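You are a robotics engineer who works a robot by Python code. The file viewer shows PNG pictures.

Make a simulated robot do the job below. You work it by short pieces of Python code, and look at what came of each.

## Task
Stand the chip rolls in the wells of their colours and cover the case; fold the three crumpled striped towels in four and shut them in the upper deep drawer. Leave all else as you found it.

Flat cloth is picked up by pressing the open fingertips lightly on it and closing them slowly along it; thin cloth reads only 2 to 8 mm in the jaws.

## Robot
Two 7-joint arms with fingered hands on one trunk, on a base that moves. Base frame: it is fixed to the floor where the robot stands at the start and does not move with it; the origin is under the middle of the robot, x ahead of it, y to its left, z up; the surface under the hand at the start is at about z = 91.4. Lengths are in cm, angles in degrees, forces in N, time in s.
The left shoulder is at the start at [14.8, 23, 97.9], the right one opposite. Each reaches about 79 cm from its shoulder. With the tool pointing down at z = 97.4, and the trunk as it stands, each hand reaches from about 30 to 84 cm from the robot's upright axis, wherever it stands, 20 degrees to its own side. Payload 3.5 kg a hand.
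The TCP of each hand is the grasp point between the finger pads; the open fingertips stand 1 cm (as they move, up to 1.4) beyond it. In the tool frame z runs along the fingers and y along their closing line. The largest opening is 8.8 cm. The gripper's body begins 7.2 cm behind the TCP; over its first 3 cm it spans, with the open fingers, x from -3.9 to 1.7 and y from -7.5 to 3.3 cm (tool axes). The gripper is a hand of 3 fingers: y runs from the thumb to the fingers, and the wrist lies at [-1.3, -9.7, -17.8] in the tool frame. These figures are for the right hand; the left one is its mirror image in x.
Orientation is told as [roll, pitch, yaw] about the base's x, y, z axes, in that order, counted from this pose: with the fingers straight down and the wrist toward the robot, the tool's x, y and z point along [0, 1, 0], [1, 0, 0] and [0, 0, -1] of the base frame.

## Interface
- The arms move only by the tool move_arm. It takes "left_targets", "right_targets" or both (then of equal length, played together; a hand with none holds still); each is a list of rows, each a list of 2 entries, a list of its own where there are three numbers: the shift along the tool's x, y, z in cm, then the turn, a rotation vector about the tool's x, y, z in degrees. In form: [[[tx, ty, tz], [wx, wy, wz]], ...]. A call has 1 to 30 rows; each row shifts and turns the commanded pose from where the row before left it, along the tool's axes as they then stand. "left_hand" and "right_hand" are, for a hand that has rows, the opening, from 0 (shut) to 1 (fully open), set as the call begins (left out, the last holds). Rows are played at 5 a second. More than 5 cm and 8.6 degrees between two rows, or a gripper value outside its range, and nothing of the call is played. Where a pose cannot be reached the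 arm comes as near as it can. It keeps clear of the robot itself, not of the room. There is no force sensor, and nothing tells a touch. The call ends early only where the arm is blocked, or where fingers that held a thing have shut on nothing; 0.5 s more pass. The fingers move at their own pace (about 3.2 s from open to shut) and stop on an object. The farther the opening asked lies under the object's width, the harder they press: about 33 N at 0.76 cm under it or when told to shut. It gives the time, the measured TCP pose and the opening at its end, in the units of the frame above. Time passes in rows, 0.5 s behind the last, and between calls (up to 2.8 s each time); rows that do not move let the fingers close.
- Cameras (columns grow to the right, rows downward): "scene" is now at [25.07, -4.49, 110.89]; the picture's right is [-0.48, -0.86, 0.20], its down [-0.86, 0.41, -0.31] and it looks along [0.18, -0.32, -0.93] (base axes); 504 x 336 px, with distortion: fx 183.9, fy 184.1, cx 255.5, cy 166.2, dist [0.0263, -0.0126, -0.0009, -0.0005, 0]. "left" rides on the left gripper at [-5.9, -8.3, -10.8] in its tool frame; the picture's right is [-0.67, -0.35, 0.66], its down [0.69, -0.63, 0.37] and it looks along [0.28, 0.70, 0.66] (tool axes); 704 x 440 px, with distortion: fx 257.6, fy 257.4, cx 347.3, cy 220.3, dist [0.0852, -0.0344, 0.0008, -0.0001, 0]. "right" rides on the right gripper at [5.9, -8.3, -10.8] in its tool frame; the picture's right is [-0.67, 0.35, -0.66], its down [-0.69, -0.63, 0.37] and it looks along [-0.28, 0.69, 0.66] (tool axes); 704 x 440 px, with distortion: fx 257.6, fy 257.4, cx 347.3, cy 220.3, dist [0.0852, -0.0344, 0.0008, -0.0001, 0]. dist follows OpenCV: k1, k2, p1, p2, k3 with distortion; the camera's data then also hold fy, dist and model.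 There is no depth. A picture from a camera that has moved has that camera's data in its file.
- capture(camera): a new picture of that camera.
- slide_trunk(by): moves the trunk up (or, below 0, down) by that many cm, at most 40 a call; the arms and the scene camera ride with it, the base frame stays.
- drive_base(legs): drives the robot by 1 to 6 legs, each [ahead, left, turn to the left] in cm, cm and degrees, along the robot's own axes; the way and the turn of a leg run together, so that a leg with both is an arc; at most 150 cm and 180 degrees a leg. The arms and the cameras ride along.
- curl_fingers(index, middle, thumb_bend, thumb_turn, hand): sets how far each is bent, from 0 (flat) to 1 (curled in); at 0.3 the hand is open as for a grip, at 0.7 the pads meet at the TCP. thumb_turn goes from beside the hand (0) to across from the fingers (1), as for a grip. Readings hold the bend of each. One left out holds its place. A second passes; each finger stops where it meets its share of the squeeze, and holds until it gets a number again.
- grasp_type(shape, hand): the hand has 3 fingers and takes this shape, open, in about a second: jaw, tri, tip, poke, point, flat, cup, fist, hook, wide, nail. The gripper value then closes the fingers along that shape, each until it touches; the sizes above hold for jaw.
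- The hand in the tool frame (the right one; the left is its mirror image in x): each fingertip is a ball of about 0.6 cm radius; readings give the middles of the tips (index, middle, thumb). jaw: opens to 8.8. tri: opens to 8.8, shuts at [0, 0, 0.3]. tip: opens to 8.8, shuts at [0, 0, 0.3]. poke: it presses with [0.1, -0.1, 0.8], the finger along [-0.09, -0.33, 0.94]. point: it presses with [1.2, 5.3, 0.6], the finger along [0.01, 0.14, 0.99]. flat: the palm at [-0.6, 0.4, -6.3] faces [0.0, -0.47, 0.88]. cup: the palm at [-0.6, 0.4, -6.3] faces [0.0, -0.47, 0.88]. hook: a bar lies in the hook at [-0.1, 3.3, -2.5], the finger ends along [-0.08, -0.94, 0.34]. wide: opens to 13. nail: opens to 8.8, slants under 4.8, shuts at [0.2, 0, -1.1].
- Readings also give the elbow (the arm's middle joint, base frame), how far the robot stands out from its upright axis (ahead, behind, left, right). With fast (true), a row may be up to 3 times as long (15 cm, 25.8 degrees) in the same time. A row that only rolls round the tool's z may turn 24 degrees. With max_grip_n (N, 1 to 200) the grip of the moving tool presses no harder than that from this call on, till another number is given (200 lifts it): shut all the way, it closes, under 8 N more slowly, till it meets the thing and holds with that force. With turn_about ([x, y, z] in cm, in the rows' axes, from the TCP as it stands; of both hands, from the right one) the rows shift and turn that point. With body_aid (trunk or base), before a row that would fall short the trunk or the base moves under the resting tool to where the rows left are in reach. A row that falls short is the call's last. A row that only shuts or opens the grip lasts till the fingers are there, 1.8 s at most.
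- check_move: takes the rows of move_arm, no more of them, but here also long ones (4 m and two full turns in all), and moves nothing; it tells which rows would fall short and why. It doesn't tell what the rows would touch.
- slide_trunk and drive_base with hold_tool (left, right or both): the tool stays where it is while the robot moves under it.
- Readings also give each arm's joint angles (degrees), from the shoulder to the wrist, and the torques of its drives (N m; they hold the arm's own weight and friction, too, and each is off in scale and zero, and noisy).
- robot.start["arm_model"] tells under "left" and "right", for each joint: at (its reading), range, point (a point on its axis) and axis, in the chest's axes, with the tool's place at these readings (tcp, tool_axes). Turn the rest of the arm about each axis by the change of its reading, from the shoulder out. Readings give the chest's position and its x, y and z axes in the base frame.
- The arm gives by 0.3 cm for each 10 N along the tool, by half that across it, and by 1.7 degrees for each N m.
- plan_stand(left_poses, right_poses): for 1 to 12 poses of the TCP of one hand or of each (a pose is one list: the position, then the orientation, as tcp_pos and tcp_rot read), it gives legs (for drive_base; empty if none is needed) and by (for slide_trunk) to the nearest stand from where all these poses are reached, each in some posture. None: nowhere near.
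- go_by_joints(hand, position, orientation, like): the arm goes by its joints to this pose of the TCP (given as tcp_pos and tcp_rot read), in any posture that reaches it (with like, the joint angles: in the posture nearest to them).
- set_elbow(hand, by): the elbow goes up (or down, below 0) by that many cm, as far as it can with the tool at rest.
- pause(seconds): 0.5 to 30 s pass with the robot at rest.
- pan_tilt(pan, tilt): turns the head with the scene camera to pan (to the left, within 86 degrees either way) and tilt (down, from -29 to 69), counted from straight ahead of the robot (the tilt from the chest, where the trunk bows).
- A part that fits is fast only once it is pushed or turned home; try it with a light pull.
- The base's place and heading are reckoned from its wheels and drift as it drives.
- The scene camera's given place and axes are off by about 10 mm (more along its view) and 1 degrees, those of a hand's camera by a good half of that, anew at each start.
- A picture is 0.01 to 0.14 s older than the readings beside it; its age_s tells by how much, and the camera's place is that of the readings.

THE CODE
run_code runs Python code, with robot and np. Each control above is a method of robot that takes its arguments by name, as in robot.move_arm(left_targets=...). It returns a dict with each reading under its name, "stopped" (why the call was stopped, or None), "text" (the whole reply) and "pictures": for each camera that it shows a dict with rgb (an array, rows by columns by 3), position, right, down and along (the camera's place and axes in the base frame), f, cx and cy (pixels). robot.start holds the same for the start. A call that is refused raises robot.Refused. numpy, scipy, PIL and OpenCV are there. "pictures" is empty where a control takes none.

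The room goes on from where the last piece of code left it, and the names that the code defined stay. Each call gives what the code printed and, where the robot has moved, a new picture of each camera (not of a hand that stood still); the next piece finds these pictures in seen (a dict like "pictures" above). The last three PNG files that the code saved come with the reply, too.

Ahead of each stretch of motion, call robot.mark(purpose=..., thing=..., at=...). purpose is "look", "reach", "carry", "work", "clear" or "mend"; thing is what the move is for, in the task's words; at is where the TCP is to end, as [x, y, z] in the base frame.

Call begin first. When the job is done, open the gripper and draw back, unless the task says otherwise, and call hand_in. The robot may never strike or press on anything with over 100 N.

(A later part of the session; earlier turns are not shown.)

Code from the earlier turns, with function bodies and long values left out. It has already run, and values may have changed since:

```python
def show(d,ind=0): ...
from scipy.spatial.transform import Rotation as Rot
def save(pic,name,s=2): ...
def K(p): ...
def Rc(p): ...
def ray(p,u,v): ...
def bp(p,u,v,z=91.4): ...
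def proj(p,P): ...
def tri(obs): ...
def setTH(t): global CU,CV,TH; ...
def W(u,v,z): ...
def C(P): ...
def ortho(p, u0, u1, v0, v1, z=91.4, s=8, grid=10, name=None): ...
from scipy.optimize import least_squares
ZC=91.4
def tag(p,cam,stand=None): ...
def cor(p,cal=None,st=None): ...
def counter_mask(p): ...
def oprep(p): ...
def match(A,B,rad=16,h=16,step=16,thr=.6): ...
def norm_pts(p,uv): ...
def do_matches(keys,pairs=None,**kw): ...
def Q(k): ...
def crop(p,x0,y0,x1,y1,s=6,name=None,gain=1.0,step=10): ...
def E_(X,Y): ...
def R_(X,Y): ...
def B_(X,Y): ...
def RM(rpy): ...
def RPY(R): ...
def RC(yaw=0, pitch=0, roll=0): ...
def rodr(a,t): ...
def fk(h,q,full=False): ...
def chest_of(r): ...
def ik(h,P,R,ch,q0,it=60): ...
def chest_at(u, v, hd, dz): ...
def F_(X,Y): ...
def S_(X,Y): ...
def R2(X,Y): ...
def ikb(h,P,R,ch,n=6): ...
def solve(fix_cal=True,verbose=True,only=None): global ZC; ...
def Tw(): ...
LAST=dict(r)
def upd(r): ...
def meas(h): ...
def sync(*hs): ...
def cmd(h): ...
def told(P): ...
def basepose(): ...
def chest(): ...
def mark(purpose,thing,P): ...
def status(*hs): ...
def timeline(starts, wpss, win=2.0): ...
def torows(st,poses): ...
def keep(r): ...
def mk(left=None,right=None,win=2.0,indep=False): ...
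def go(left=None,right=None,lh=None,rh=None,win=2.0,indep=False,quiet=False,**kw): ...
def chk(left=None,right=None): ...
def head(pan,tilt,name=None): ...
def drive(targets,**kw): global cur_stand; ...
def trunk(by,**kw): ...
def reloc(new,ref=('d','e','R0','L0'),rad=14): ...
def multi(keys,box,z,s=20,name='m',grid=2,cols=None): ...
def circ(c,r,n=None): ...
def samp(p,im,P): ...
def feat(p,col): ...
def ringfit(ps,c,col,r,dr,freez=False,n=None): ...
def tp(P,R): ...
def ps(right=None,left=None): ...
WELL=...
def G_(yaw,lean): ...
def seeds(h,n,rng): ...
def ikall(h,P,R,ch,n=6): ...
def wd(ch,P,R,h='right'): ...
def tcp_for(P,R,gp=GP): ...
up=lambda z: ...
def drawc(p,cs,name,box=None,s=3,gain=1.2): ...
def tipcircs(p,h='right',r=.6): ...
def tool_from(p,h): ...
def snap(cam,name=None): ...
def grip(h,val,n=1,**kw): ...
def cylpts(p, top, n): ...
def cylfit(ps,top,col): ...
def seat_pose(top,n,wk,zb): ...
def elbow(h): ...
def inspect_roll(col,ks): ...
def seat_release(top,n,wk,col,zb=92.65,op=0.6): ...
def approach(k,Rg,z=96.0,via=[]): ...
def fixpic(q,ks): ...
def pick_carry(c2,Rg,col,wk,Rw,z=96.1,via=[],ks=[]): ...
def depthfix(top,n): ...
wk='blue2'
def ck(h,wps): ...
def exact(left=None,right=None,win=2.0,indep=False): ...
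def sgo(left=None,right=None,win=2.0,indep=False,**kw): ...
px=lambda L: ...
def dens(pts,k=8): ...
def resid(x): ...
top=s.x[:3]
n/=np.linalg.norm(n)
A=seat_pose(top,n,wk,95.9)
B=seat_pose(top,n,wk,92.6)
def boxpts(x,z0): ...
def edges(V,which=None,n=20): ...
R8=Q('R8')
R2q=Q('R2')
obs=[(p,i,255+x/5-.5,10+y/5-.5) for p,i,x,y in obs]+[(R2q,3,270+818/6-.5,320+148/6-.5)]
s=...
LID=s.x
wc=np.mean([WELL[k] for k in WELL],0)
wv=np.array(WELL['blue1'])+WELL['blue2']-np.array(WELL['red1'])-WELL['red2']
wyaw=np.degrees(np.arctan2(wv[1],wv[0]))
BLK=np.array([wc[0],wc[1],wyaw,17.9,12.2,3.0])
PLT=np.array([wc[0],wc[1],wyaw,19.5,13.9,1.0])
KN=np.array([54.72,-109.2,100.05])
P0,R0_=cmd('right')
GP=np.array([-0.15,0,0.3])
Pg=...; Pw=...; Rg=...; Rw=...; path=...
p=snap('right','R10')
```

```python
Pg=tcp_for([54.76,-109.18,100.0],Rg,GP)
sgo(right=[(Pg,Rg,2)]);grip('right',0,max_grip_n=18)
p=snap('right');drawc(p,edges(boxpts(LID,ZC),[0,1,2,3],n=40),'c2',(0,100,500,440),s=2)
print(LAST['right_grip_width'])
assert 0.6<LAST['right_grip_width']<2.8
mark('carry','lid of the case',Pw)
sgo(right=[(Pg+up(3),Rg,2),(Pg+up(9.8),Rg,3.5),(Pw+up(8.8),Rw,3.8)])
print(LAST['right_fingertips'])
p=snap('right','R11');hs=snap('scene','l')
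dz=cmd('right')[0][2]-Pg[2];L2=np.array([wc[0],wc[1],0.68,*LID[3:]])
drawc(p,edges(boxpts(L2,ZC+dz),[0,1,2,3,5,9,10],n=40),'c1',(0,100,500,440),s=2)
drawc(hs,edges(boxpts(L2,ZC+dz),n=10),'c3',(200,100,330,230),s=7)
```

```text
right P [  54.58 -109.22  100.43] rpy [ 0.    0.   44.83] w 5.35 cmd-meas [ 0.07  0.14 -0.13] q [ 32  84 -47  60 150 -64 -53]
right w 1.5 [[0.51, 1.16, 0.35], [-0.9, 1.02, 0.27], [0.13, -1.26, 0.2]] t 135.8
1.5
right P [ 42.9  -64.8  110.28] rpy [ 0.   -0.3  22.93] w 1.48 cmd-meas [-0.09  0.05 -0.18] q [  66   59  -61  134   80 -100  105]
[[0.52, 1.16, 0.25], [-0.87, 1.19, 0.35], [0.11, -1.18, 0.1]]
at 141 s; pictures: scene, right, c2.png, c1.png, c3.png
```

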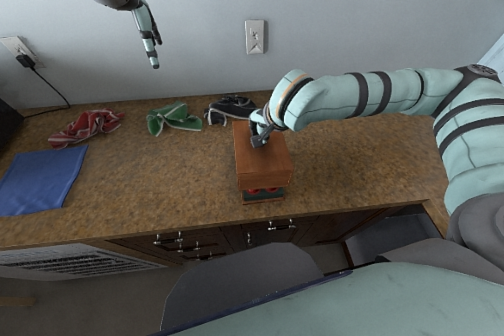

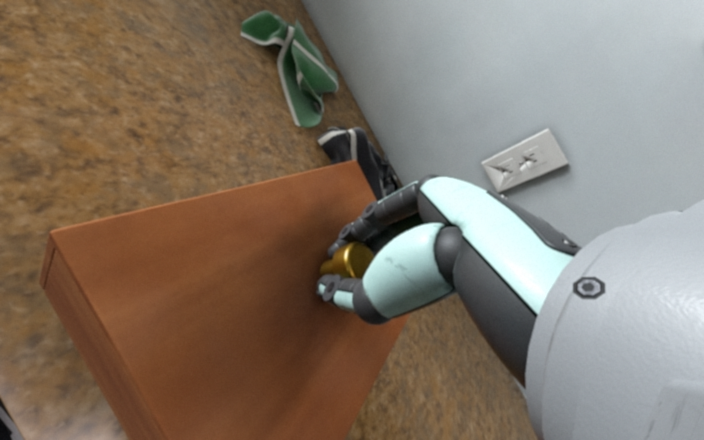

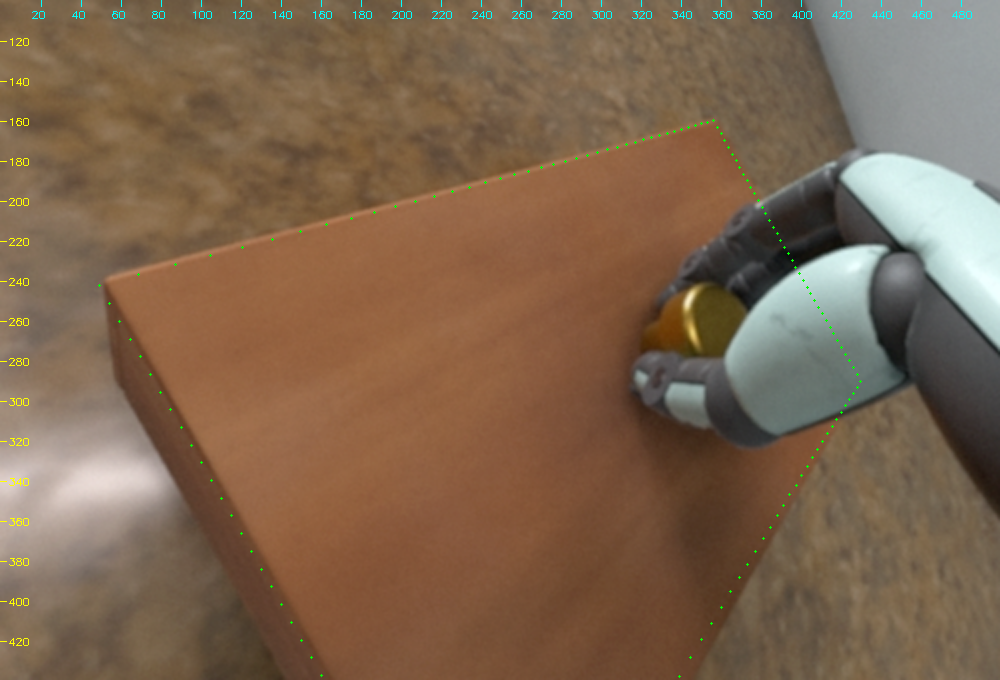

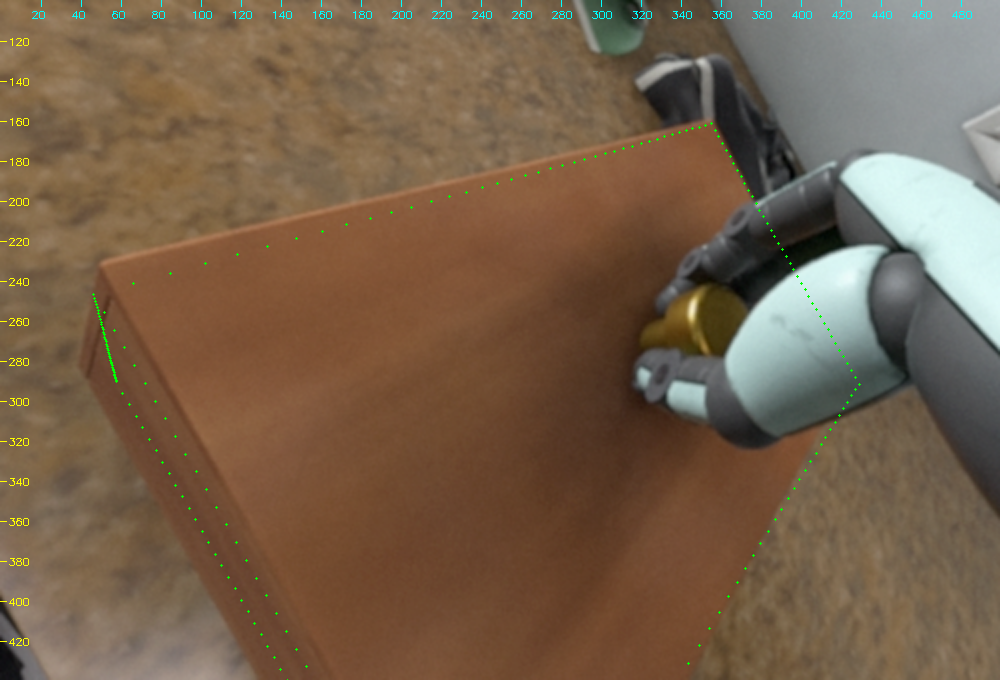

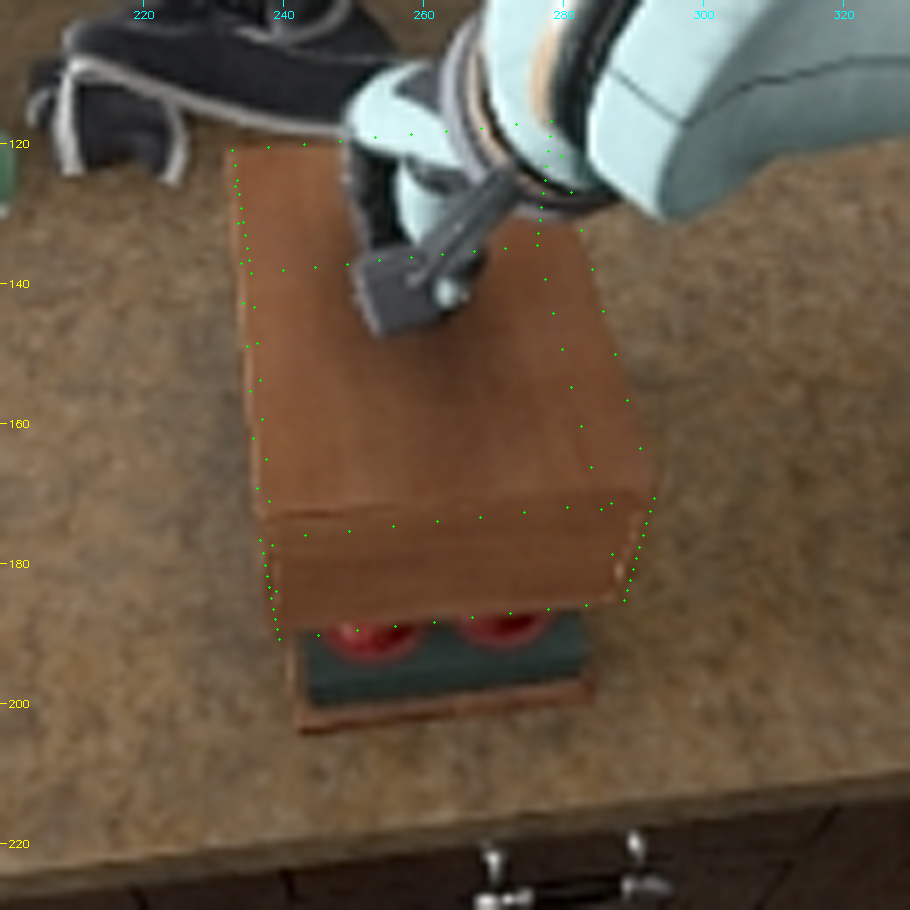

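```python
def lidV(x):
    V=boxpts([0,0,0,*LID[3:]],-LID[5]);return V@Rot.from_rotvec(np.radians(x[3:])).as_matrix().T+x[:3]
def lidfit(cor_,edg,x0):
    def res(x):
        V=lidV(x);o=[w*(proj(q,V[i])[0]-uv) for q,i,uv,w in cor_]
        for q,(a,b),uv,w in edg:
            nrm=np.cross(V[a]-q['position'],V[b]-q['position']);nrm/=np.linalg.norm(nrm);o.append([w*q['f']*(ray(q,*uv)@nrm)])
        return np.concatenate(o)
    s=least_squares(res,x0);print(s.x,s.fun.round(1));return s.x
H_=lambda x,y:np.array([x/2-.5,100+y/2-.5]);S2=lambda x,y:np.array([200+x/7-.5,100+y/7-.5])
cor_=[(p,0,H_(712,120),1),(p,1,H_(101,262),1),(p,5,H_(79,368),1)]+[(hs,i,S2(x,y),1.5) for i,x,y in[(0,226,149),(1,256,517),(2,655,486),(5,271,632),(6,625,597)]]
edg=[(p,(1,2),H_(330,678),1),(p,(5,6),H_(258,678),1),(p,(2,3),H_(812,440),1),(p,(2,3),H_(696,678),1),(p,(0,3),H_(757,195),1)]
X=lidfit(cor_,edg,np.r_[wc[:2],108.9,0,0,0])
print('bottom centre',lidV(X)[4:].mean(0),'corners z',lidV(X)[4:,2])
drawc(p,edges(lidV(X),[0,1,2,3,5,9,10],n=30),'c1',(20,140,440,440),s=3,gain=1.5)
drawc(hs,edges(lidV(X),[0,1,2,3,5,9,10],n=8)+edges(boxpts([wc[0],wc[1],.68,19.2,13.6,1],91.45),[1,5],n=8)+edges(boxpts([wc[0],wc[1],.68,17.8,12.15,3],92.43),[1,5,9,10],n=8),'c3',(215,110,310,215),s=9)
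```

```text
[ 43.   -64.83 109.41   2.79   4.42   1.08] [ 0.3 -0.2 -1.1  0.5  0.4 -0.7  0.8 -0.3  0.3 -0.9  0.7 -1.5 -0.5  0.1 -0.8  0.5  1.5  0.4 -2.   0.6 -2.5]
bottom centre [ 42.41 -64.47 101.86] corners z [101.46 102.93 102.25 100.78]
at 141 s; pictures: c1.png, c3.png
```

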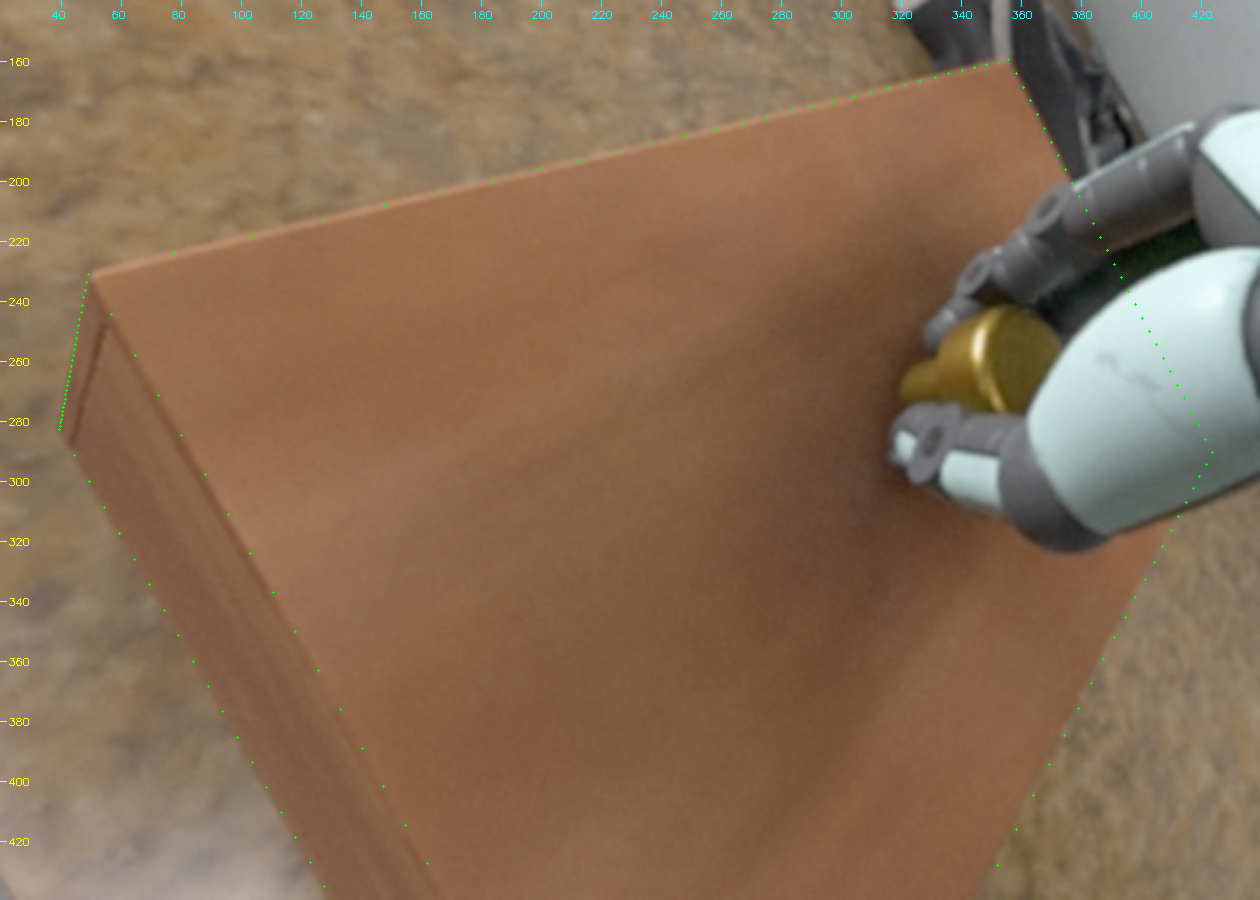

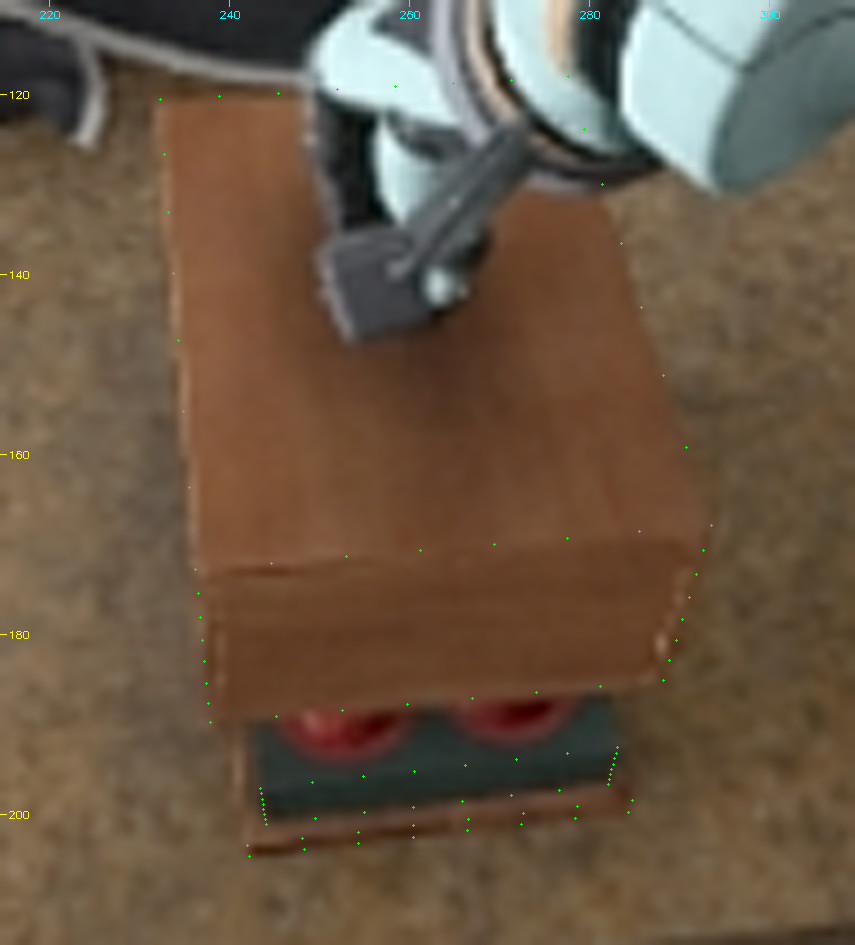

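```python
def lidfit(cor_,edg,x0):
    P,R=meas('right');ft=np.array(LAST['right_fingertips']);gc=np.array([-0.1,((ft[0,1]+ft[1,1])/2+.15+ft[2,1])/2,0.3])
    def res(x):
        V=lidV(x);o=[w*(proj(q,V[i])[0]-uv) for q,i,uv,w in cor_]
        for q,(a,b),uv,w in edg:
            nrm=np.cross(V[a]-q['position'],V[b]-q['position']);nrm/=np.linalg.norm(nrm);o.append([w*q['f']*(ray(q,*uv)@nrm)])
        st=x[:3]+Rot.from_rotvec(np.radians(x[3:])).apply([0,0,.92]);o.append((R.T@(st-P)-gc)/.1)
        return np.concatenate(o)
    s=least_squares(res,x0);print(s.x,s.fun.round(1));return s.x
X2=lidfit(cor_,edg,X);print(lidV(X2)[4:].mean(0))
def lid_target(X,zb):
    P,R=cmd('right');dR=Rot.from_euler('z',wyaw,degrees=True).as_matrix()@Rot.from_rotvec(np.radians(X[3:])).as_matrix().T
    return np.array([wc[0],wc[1],zb])+dR@(P-lidV(X)[4:].mean(0)),dR@R
Xm=(X+X2)/2
A=lid_target(Xm,100.0);B=lid_target(Xm,96.2)
sgo(right=[(A[0],A[1],1.2,1.5),(B[0],B[1],1.6)],win=1.5)
p=snap('right','R12');hs=snap('scene','m')
Xp=np.r_[wc[:2],96.2+LID[5],0,0,wyaw]
drawc(p,edges(lidV(Xp),[0,1,2,3,5,9,10],n=30),'c1',(20,140,440,440),s=3,gain=1.5)
drawc(hs,edges(lidV(Xp),[0,1,2,3,5,9,10],n=8)+edges(boxpts([wc[0],wc[1],.68,19.2,13.6,1],91.45),[1,5],n=8),'c3',(215,110,310,215),s=9)
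```

```text
[ 43.   -64.84 109.35   2.86   4.42   1.02] [ 0.1  0.2 -0.7  0.8  0.5 -0.8  0.9 -0.1  0.3 -0.7  0.6 -1.2 -0.6  0.2 -0.9  0.7  1.3  0.3 -1.6  1.2 -3.   0.6  0.1 -2.6]
[ 42.41 -64.47 101.8 ]
right P [ 42.72 -64.8  104.67] rpy [-4.2  -3.   22.63] w 1.5 cmd-meas [-0.09  0.05 -0.19] q [  59   54  -68  134   65 -103  108]
at 142 s; pictures: scene, right, c1.png, c3.png
```

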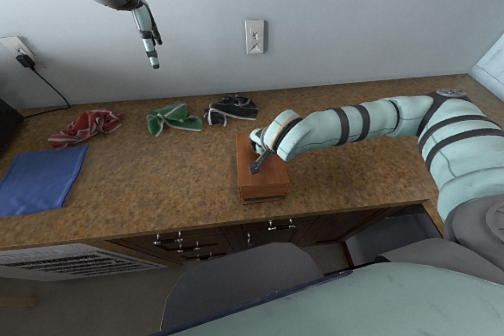

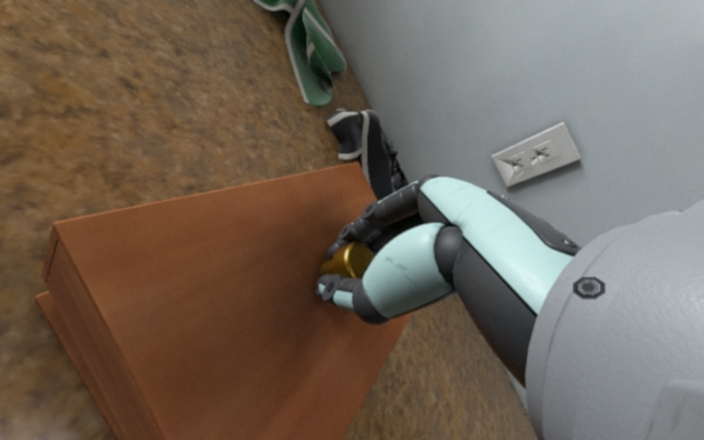

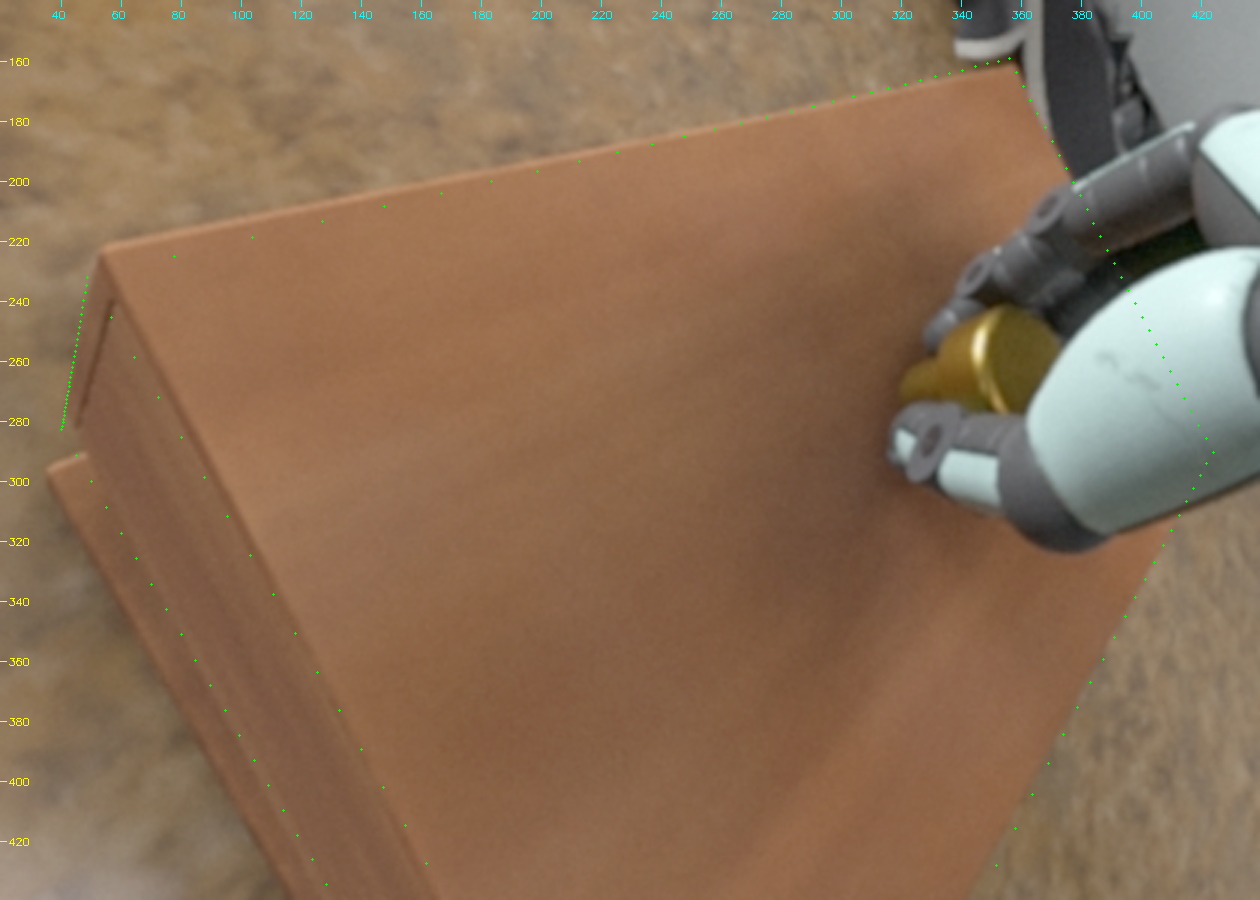

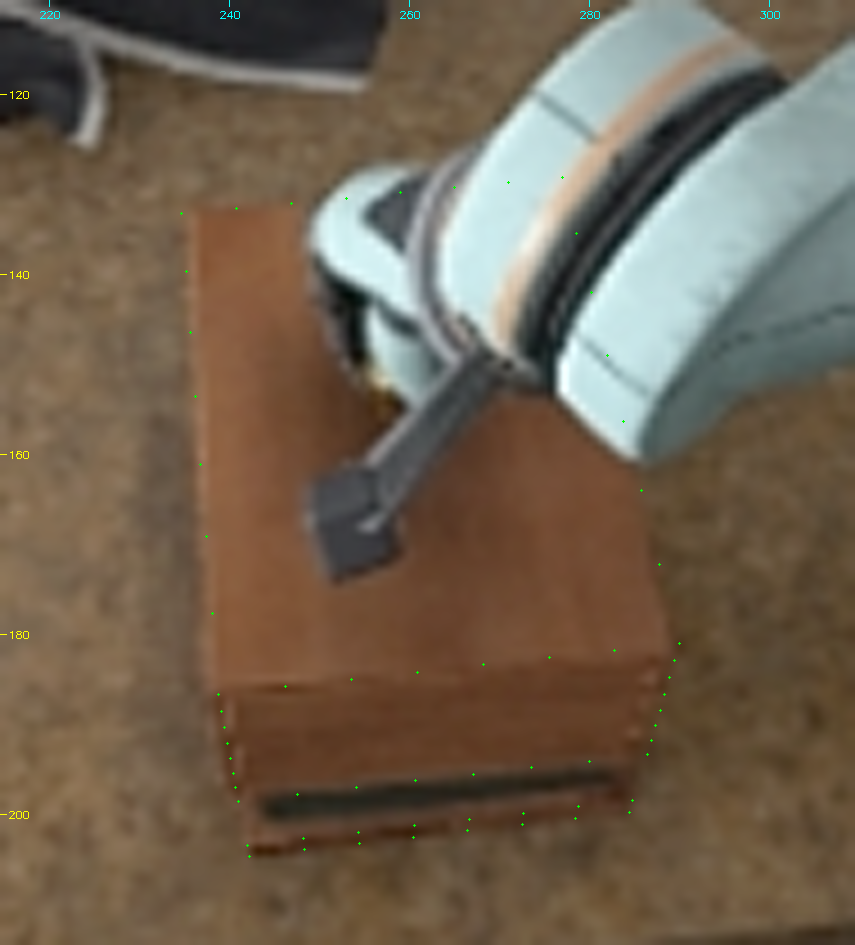

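```python
H_=lambda x,y:np.array([20+x/3-.5,140+y/3-.5]);S2=lambda x,y:np.array([215+x/9-.5,110+y/9-.5])
cor_=[(p,0,H_(1014,66),1),(p,1,H_(101,249),1),(p,5,H_(66,415),1)]+[(hs,i,S2(x,y),1.5) for i,x,y in[(0,187,210),(1,208,690),(2,671,649),(5,226,800),(6,638,765)]]
edg=[(p,(1,2),H_(441,898),1),(p,(5,6),H_(330,898),1),(p,(2,3),H_(1173,520),1),(p,(2,3),H_(970,898),1),(p,(0,3),H_(1075,185),1)]
X=lidfit(cor_,edg,Xp);print(lidV(X)[4:].mean(0),wc)
print(bp(p,*H_(45,470),91.9),bp(p,*H_(292,898),91.9),boxpts([wc[0],wc[1],.68,19.2,13.6,1],91.45)[[1,2]])
drawc(p,edges(lidV(X),[0,1,2,3,5,9,10],n=30)+edges(boxpts([wc[0],wc[1],.68,19.2,13.6,1],91.45),[0,1,5,9],n=30),'c1',(20,200,200,440),s=4,gain=1.6)
```

```text
[ 42.88 -64.86 103.67   0.14   0.3   -0.73] [-0.5  0.2 -0.   0.8  0.2 -1.2  0.2  0.4  0.2  0.   0.2  0.2  0.7 -0.3  0.3 -0.6  0.4 -0.5 -0.9  0.6 -1.2  0.8  0.5 -1.9]
[ 42.84 -64.85  96.08] [ 42.87 -64.88  95.43]
[ 33.12 -57.99  91.9 ] [ 33.2  -67.51  91.9 ] [[ 33.19 -58.19  92.45]
 [ 33.35 -71.79  92.45]]
at 142 s; pictures: c1.png
```

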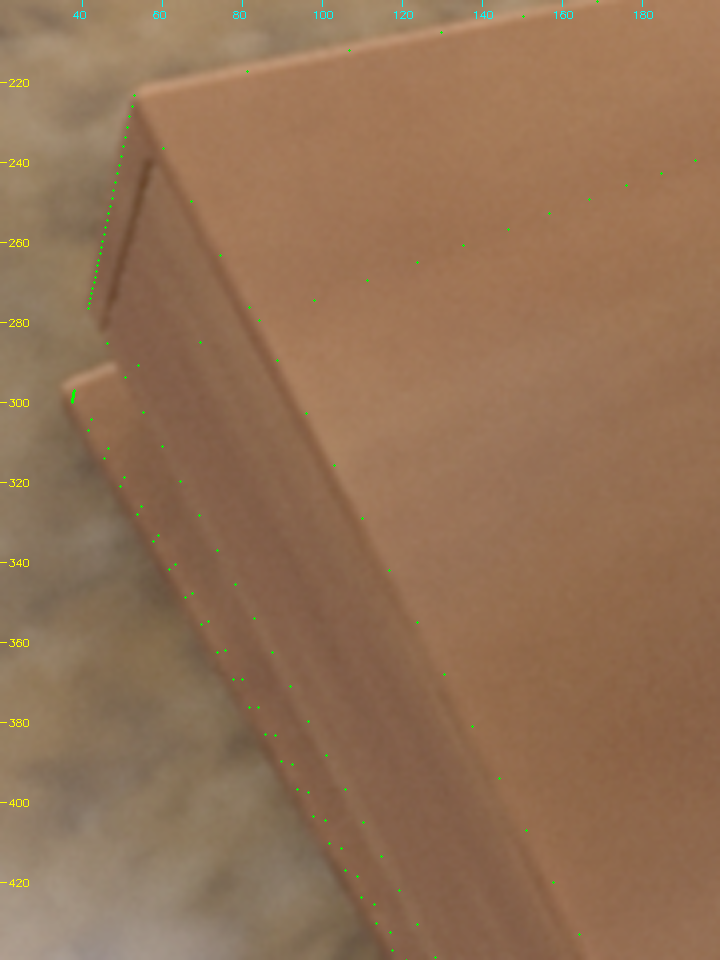

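```python
wyaw=0.55
A=lid_target(X,95.8);B=lid_target(X,92.45)
sgo(right=[(A[0],A[1],1.0,1.2),(B[0],B[1],1.0)],win=1)
print(LAST['right_fingertips'])
p=snap('right','R13');hs=snap('scene','n')
Xp=np.r_[wc[:2],92.45+LID[5],0,0,wyaw]
drawc(p,edges(lidV(Xp),[0,1,2,3,5,9,10],n=30),'c1',(20,140,440,440),s=3,gain=1.5)
drawc(hs,edges(lidV(Xp),[0,1,2,3,5,9,10],n=8),'c3',(215,120,310,215),s=9)
```

```text
right P [ 42.63 -64.75 101.3 ] rpy [-4.3  -3.2  24.03] w 1.54 cmd-meas [-0.03 -0.02 -0.45] q [ 55  53 -70 131  56 -98 104]
[[0.52, 1.16, 0.25], [-0.97, 1.11, 0.15], [0.11, -1.18, 0.1]]
at 144 s; pictures: scene, right, c1.png, c3.png
```

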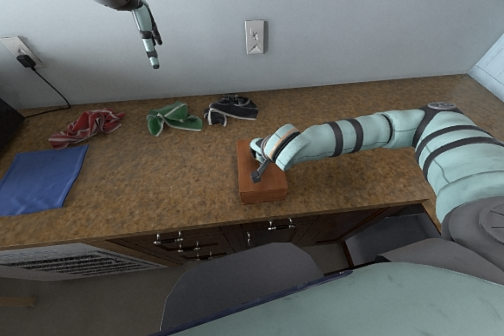

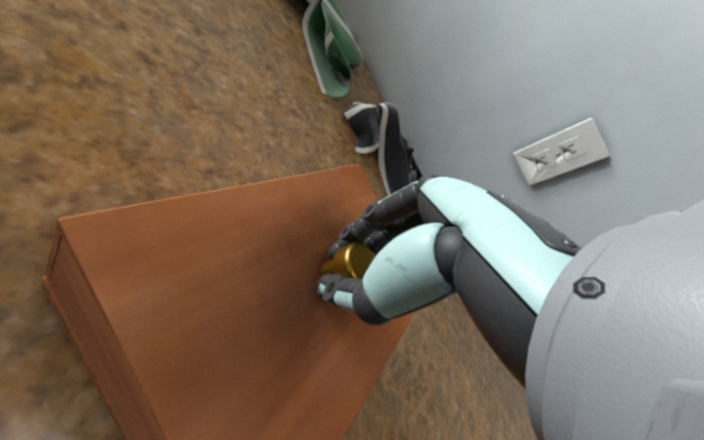

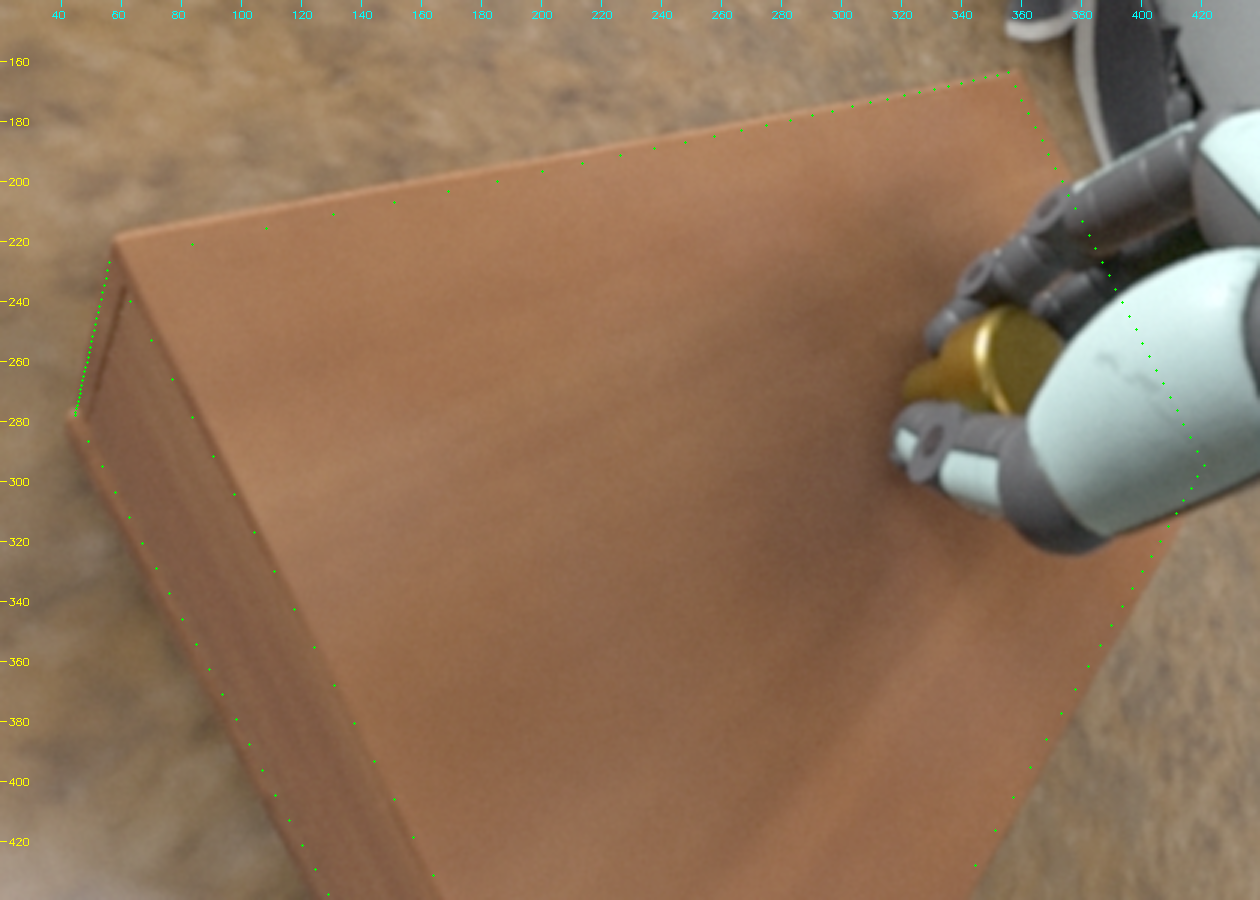

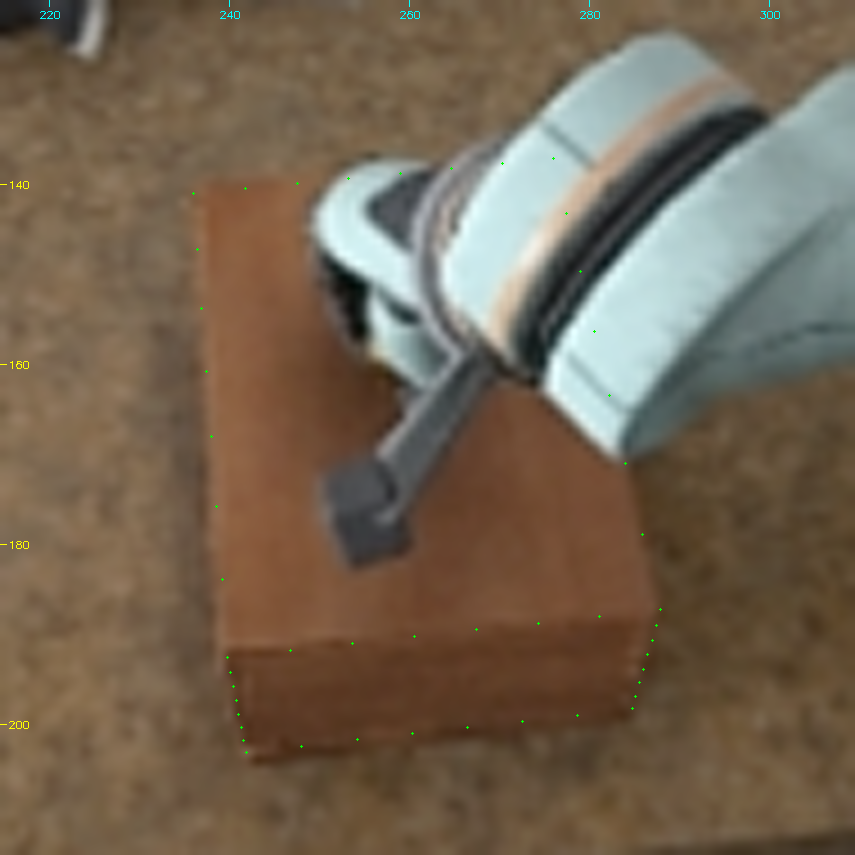

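```python
status('right');mark('work','lid of the case',cmd('right')[0]-up(.3))
P0,R0_=cmd('right');go(right=[(P0-up(.35),R0_,.5)],win=1);print(LAST['right_fingertips'])
p=snap('right','R13');hs=snap('scene','n');status('right')
crop(p,20,200,200,440,s=4,name='c1',gain=1.6);crop(hs,225,170,300,215,s=12,name='c3',gain=1.6)
```

```text
right P [ 42.7  -64.84 101.33] rpy [-4.31 -3.24 24.04] w 1.54 cmd-meas [-0.1   0.07 -0.49] q [ 55  53 -70 131  56 -98 104]
right P [ 42.61 -64.73 101.29] rpy [-4.2  -3.1  24.03] w 1.55 cmd-meas [-0.01 -0.03 -0.79] q [ 55  53 -70 131  57 -98 104]
[[0.52, 1.16, 0.25], [-0.97, 1.11, 0.15], [0.02, -1.03, 0.12]]
right P [ 42.69 -64.82 101.32] rpy [-4.27 -3.19 24.02] w 1.55 cmd-meas [-0.09  0.05 -0.82] q [ 55  53 -70 131  57 -98 104]
at 145 s; pictures: scene, c1.png, c3.png
```

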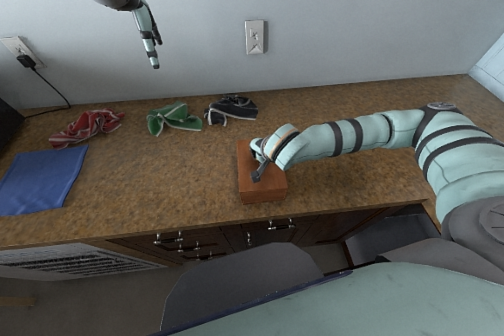

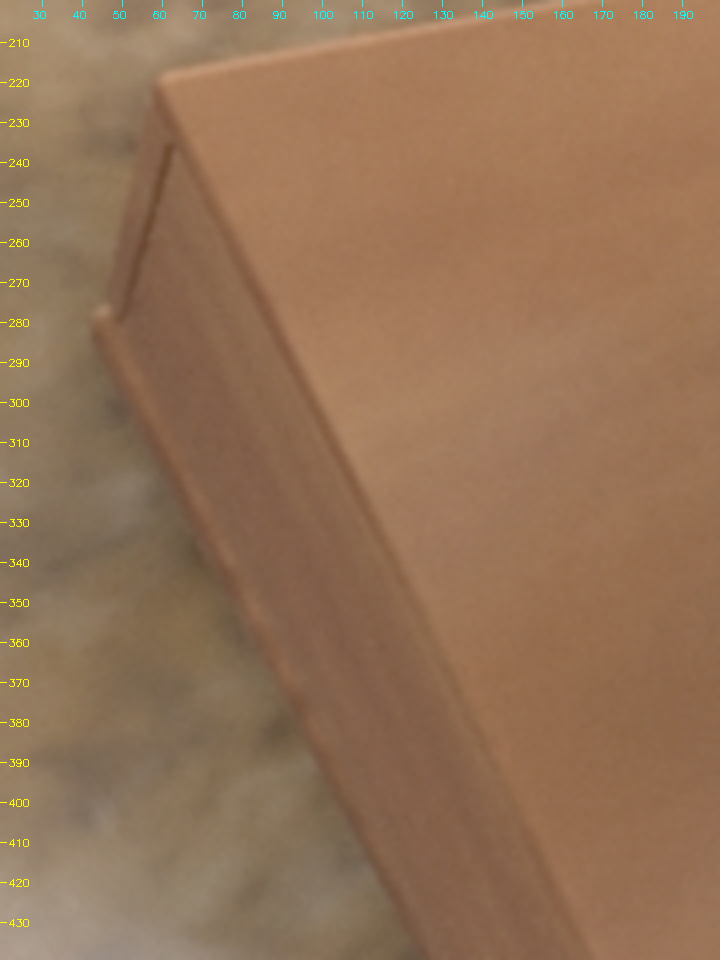

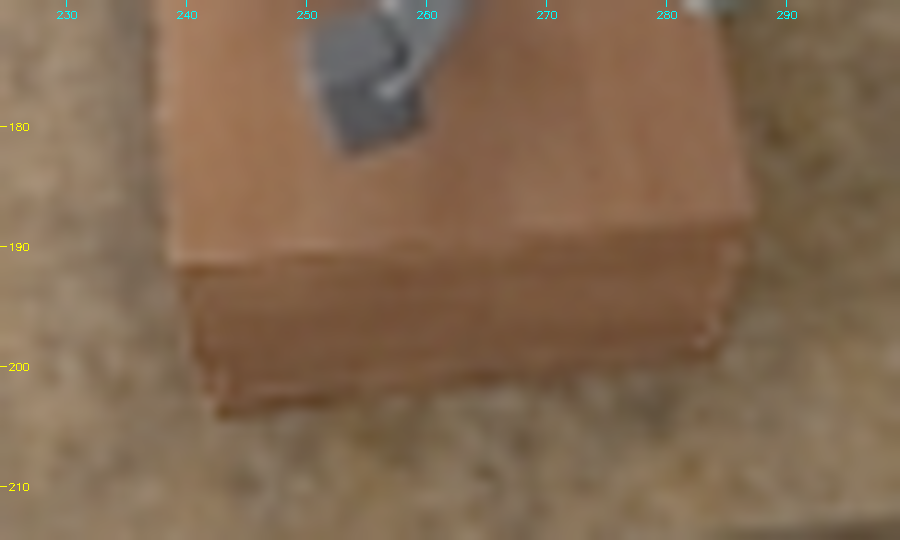

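```python
P0,R0_=cmd('right');mark('clear','lid of the case',P0+up(12))
go(right=[(P0+up(.8),R0_,1)],rh=0.6,win=1,quiet=True);grip('right',0.6)
sgo(right=[(P0+up(6),R0_,3),(P0+[4,0,15],G_(20,0))])
snap('left','L3');snap('scene','o');snap('right','R14')
crop(Q('L1'),330,110,550,320,s=5,name='c1',gain=1.3)
crop(Q('L0'),340,0,620,230,s=4,name='c2',gain=1.3)
crop(Q('R0'),0,0,330,220,s=4,name='c3',gain=1.3)
```

```text
right w 5.27 [[0.49, 3.21, 0.33], [-1.05, 3.18, 0.34], [-0.01, -3.24, 0.3]] t 146.2
right P [ 46.63 -64.83 115.65] rpy [ 0.2   0.2  20.03] w 5.33 cmd-meas [-0.03  0.06 -0.15] q [  73   60  -57  127   90 -101  102]
at 148 s; pictures: scene, right, c1.png, c2.png, c3.png
```

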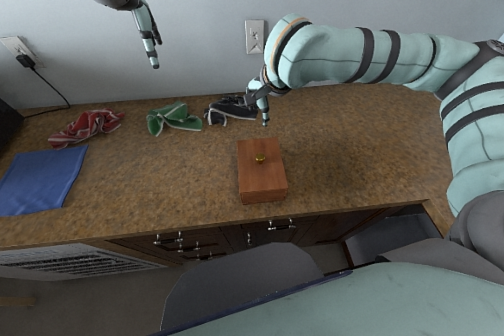

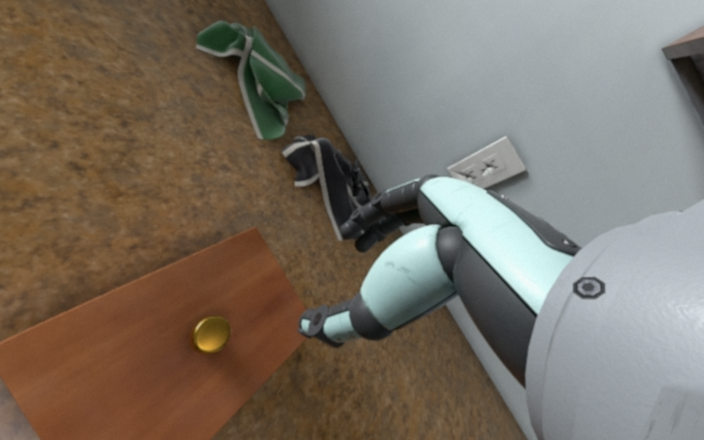

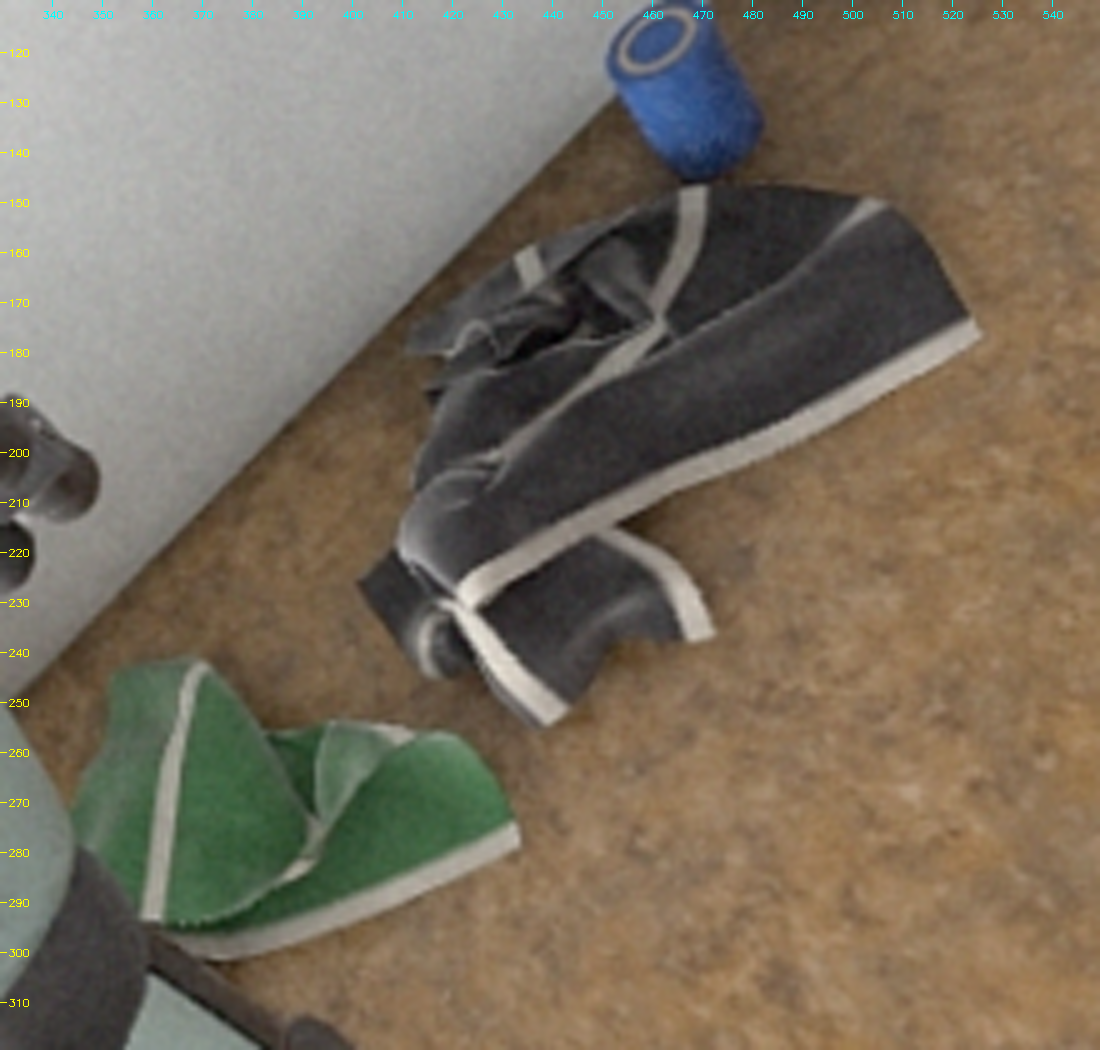

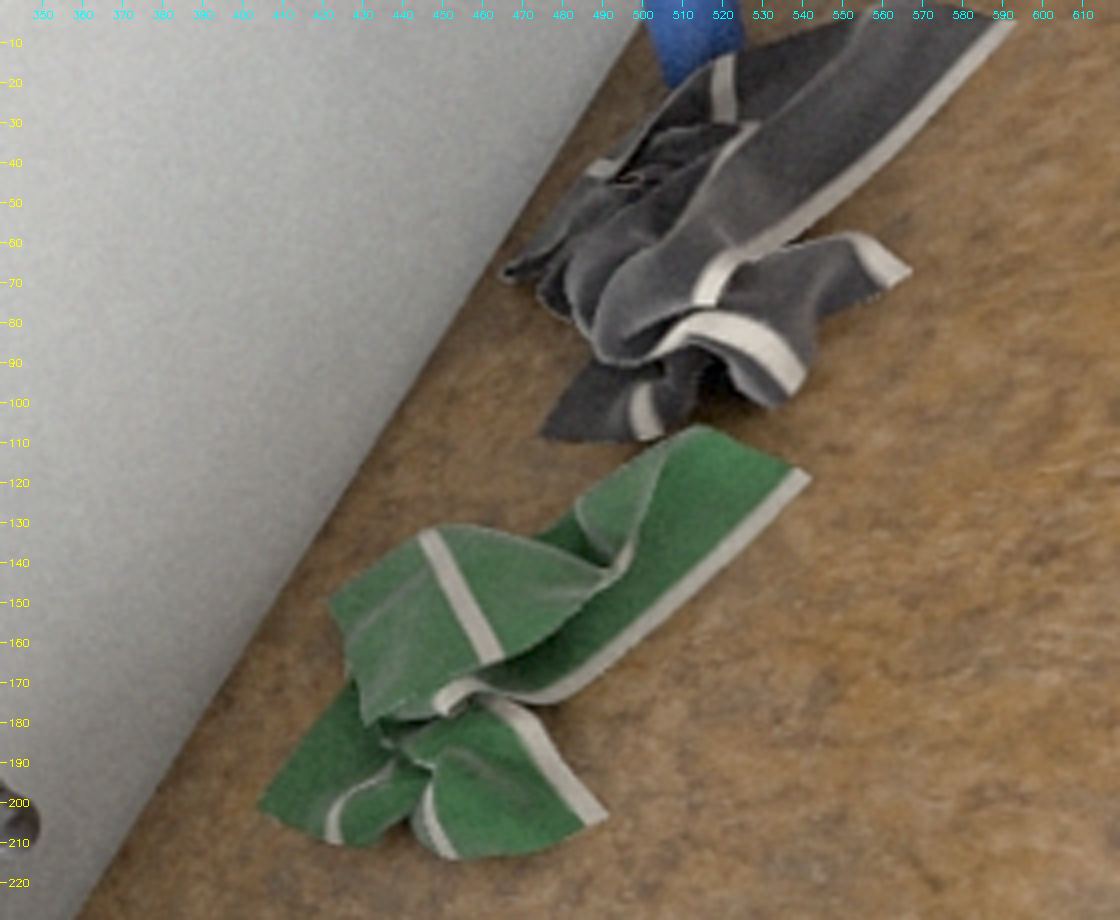

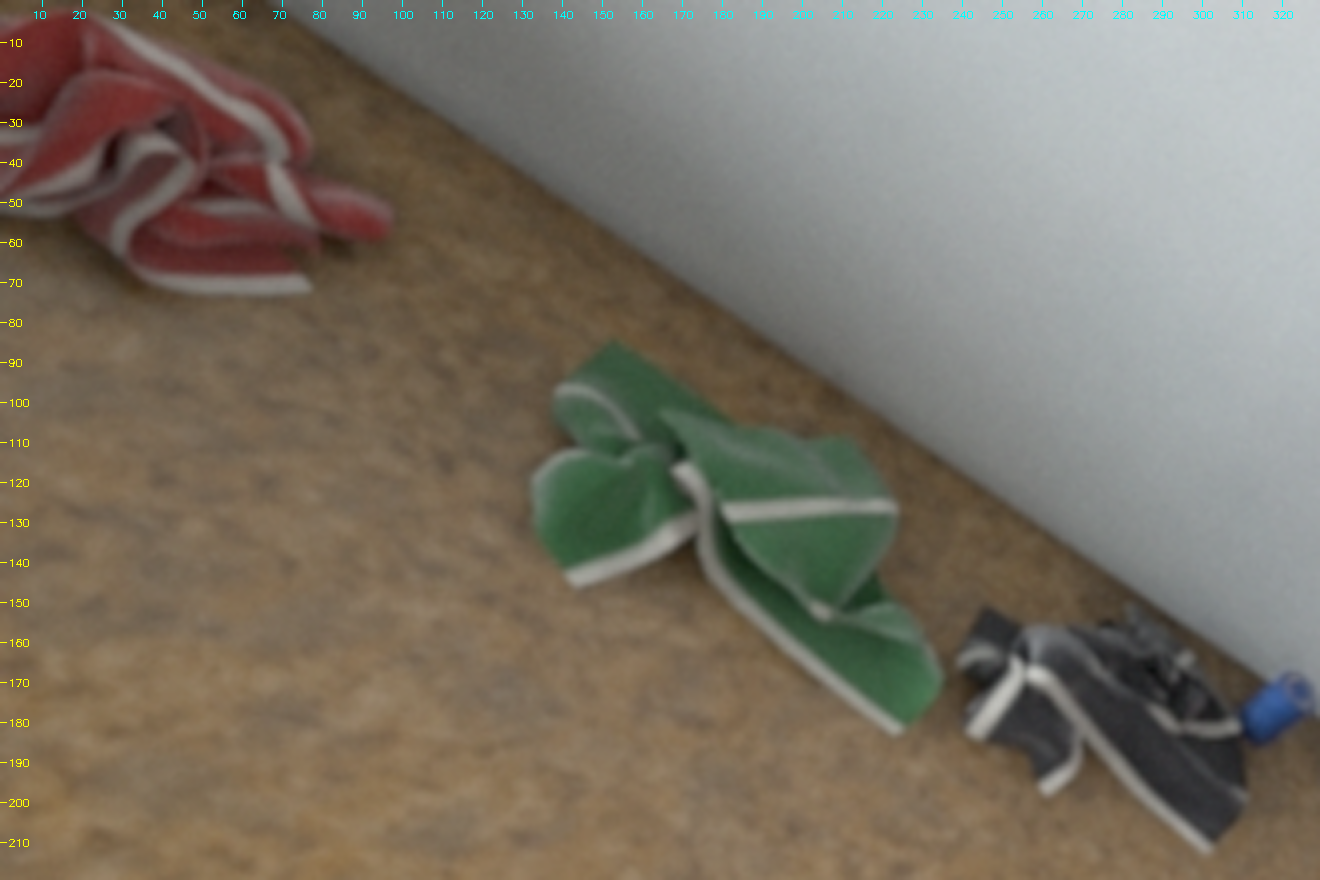

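```python
mark('reach','green towel',[50,-42,115])
r=drive([(0.8,-30.5,0)]);status()
hs=head(0,45,'p');snap('left','L4');snap('right','R15')
reloc(['p','L4','R15'],ref=('d','g','L1','R0','L0'))
save(Q('p'),'c3')
multi(['p','R15','L4','L0'],(62,92,-50,-14),91.8,s=16,name='m1',cols=2)
```

```text
[[3.7987232048576587, 28.81534277412178, -9.127686026266762]] -> [  3.73 -29.85  -0.57]
left P [ 56.87 -23.34 128.16] rpy [-0.2  -0.2  -0.67] w 8.77 cmd-meas [0. 0. 0.] q [112  50 -84  93 108 -90  97]
right P [ 46.89 -42.41 115.7 ] rpy [-0.    0.1  10.53] w 5.33 cmd-meas [0. 0. 0.] q [  73   60  -57  127   90 -102  102]
{3: array([ -0.56,   0.44, -17.65])}
{('p', 'd'): (154, 0.05), ('p', 'g'): (146, 0.09), ('p', 'L1'): (55, 0.04), ('p', 'R0'): (98, 0.06), ('p', 'L0'): (61, 0.07), ('L4', 'd'): (35, 0.06), ('L4', 'g'): (34, 0.06), ('L4', 'L1'): (15, 0.08), ('L4', 'R0'): (27, 0.05), ('L4', 'L0'): (35, 0.06), ('R15', 'd'): (71, 0.06), ('R15', 'g'): (76, 0.05), ('R15', 'L1'): (39, 0.05), ('R15', 'R0'): (65, 0.05), ('R15', 'L0'): (43, 0.04)}
base [  3.55 -30.01  -0.25]
at 152 s; pictures: scene, right, left, c3.png, m1.png
```

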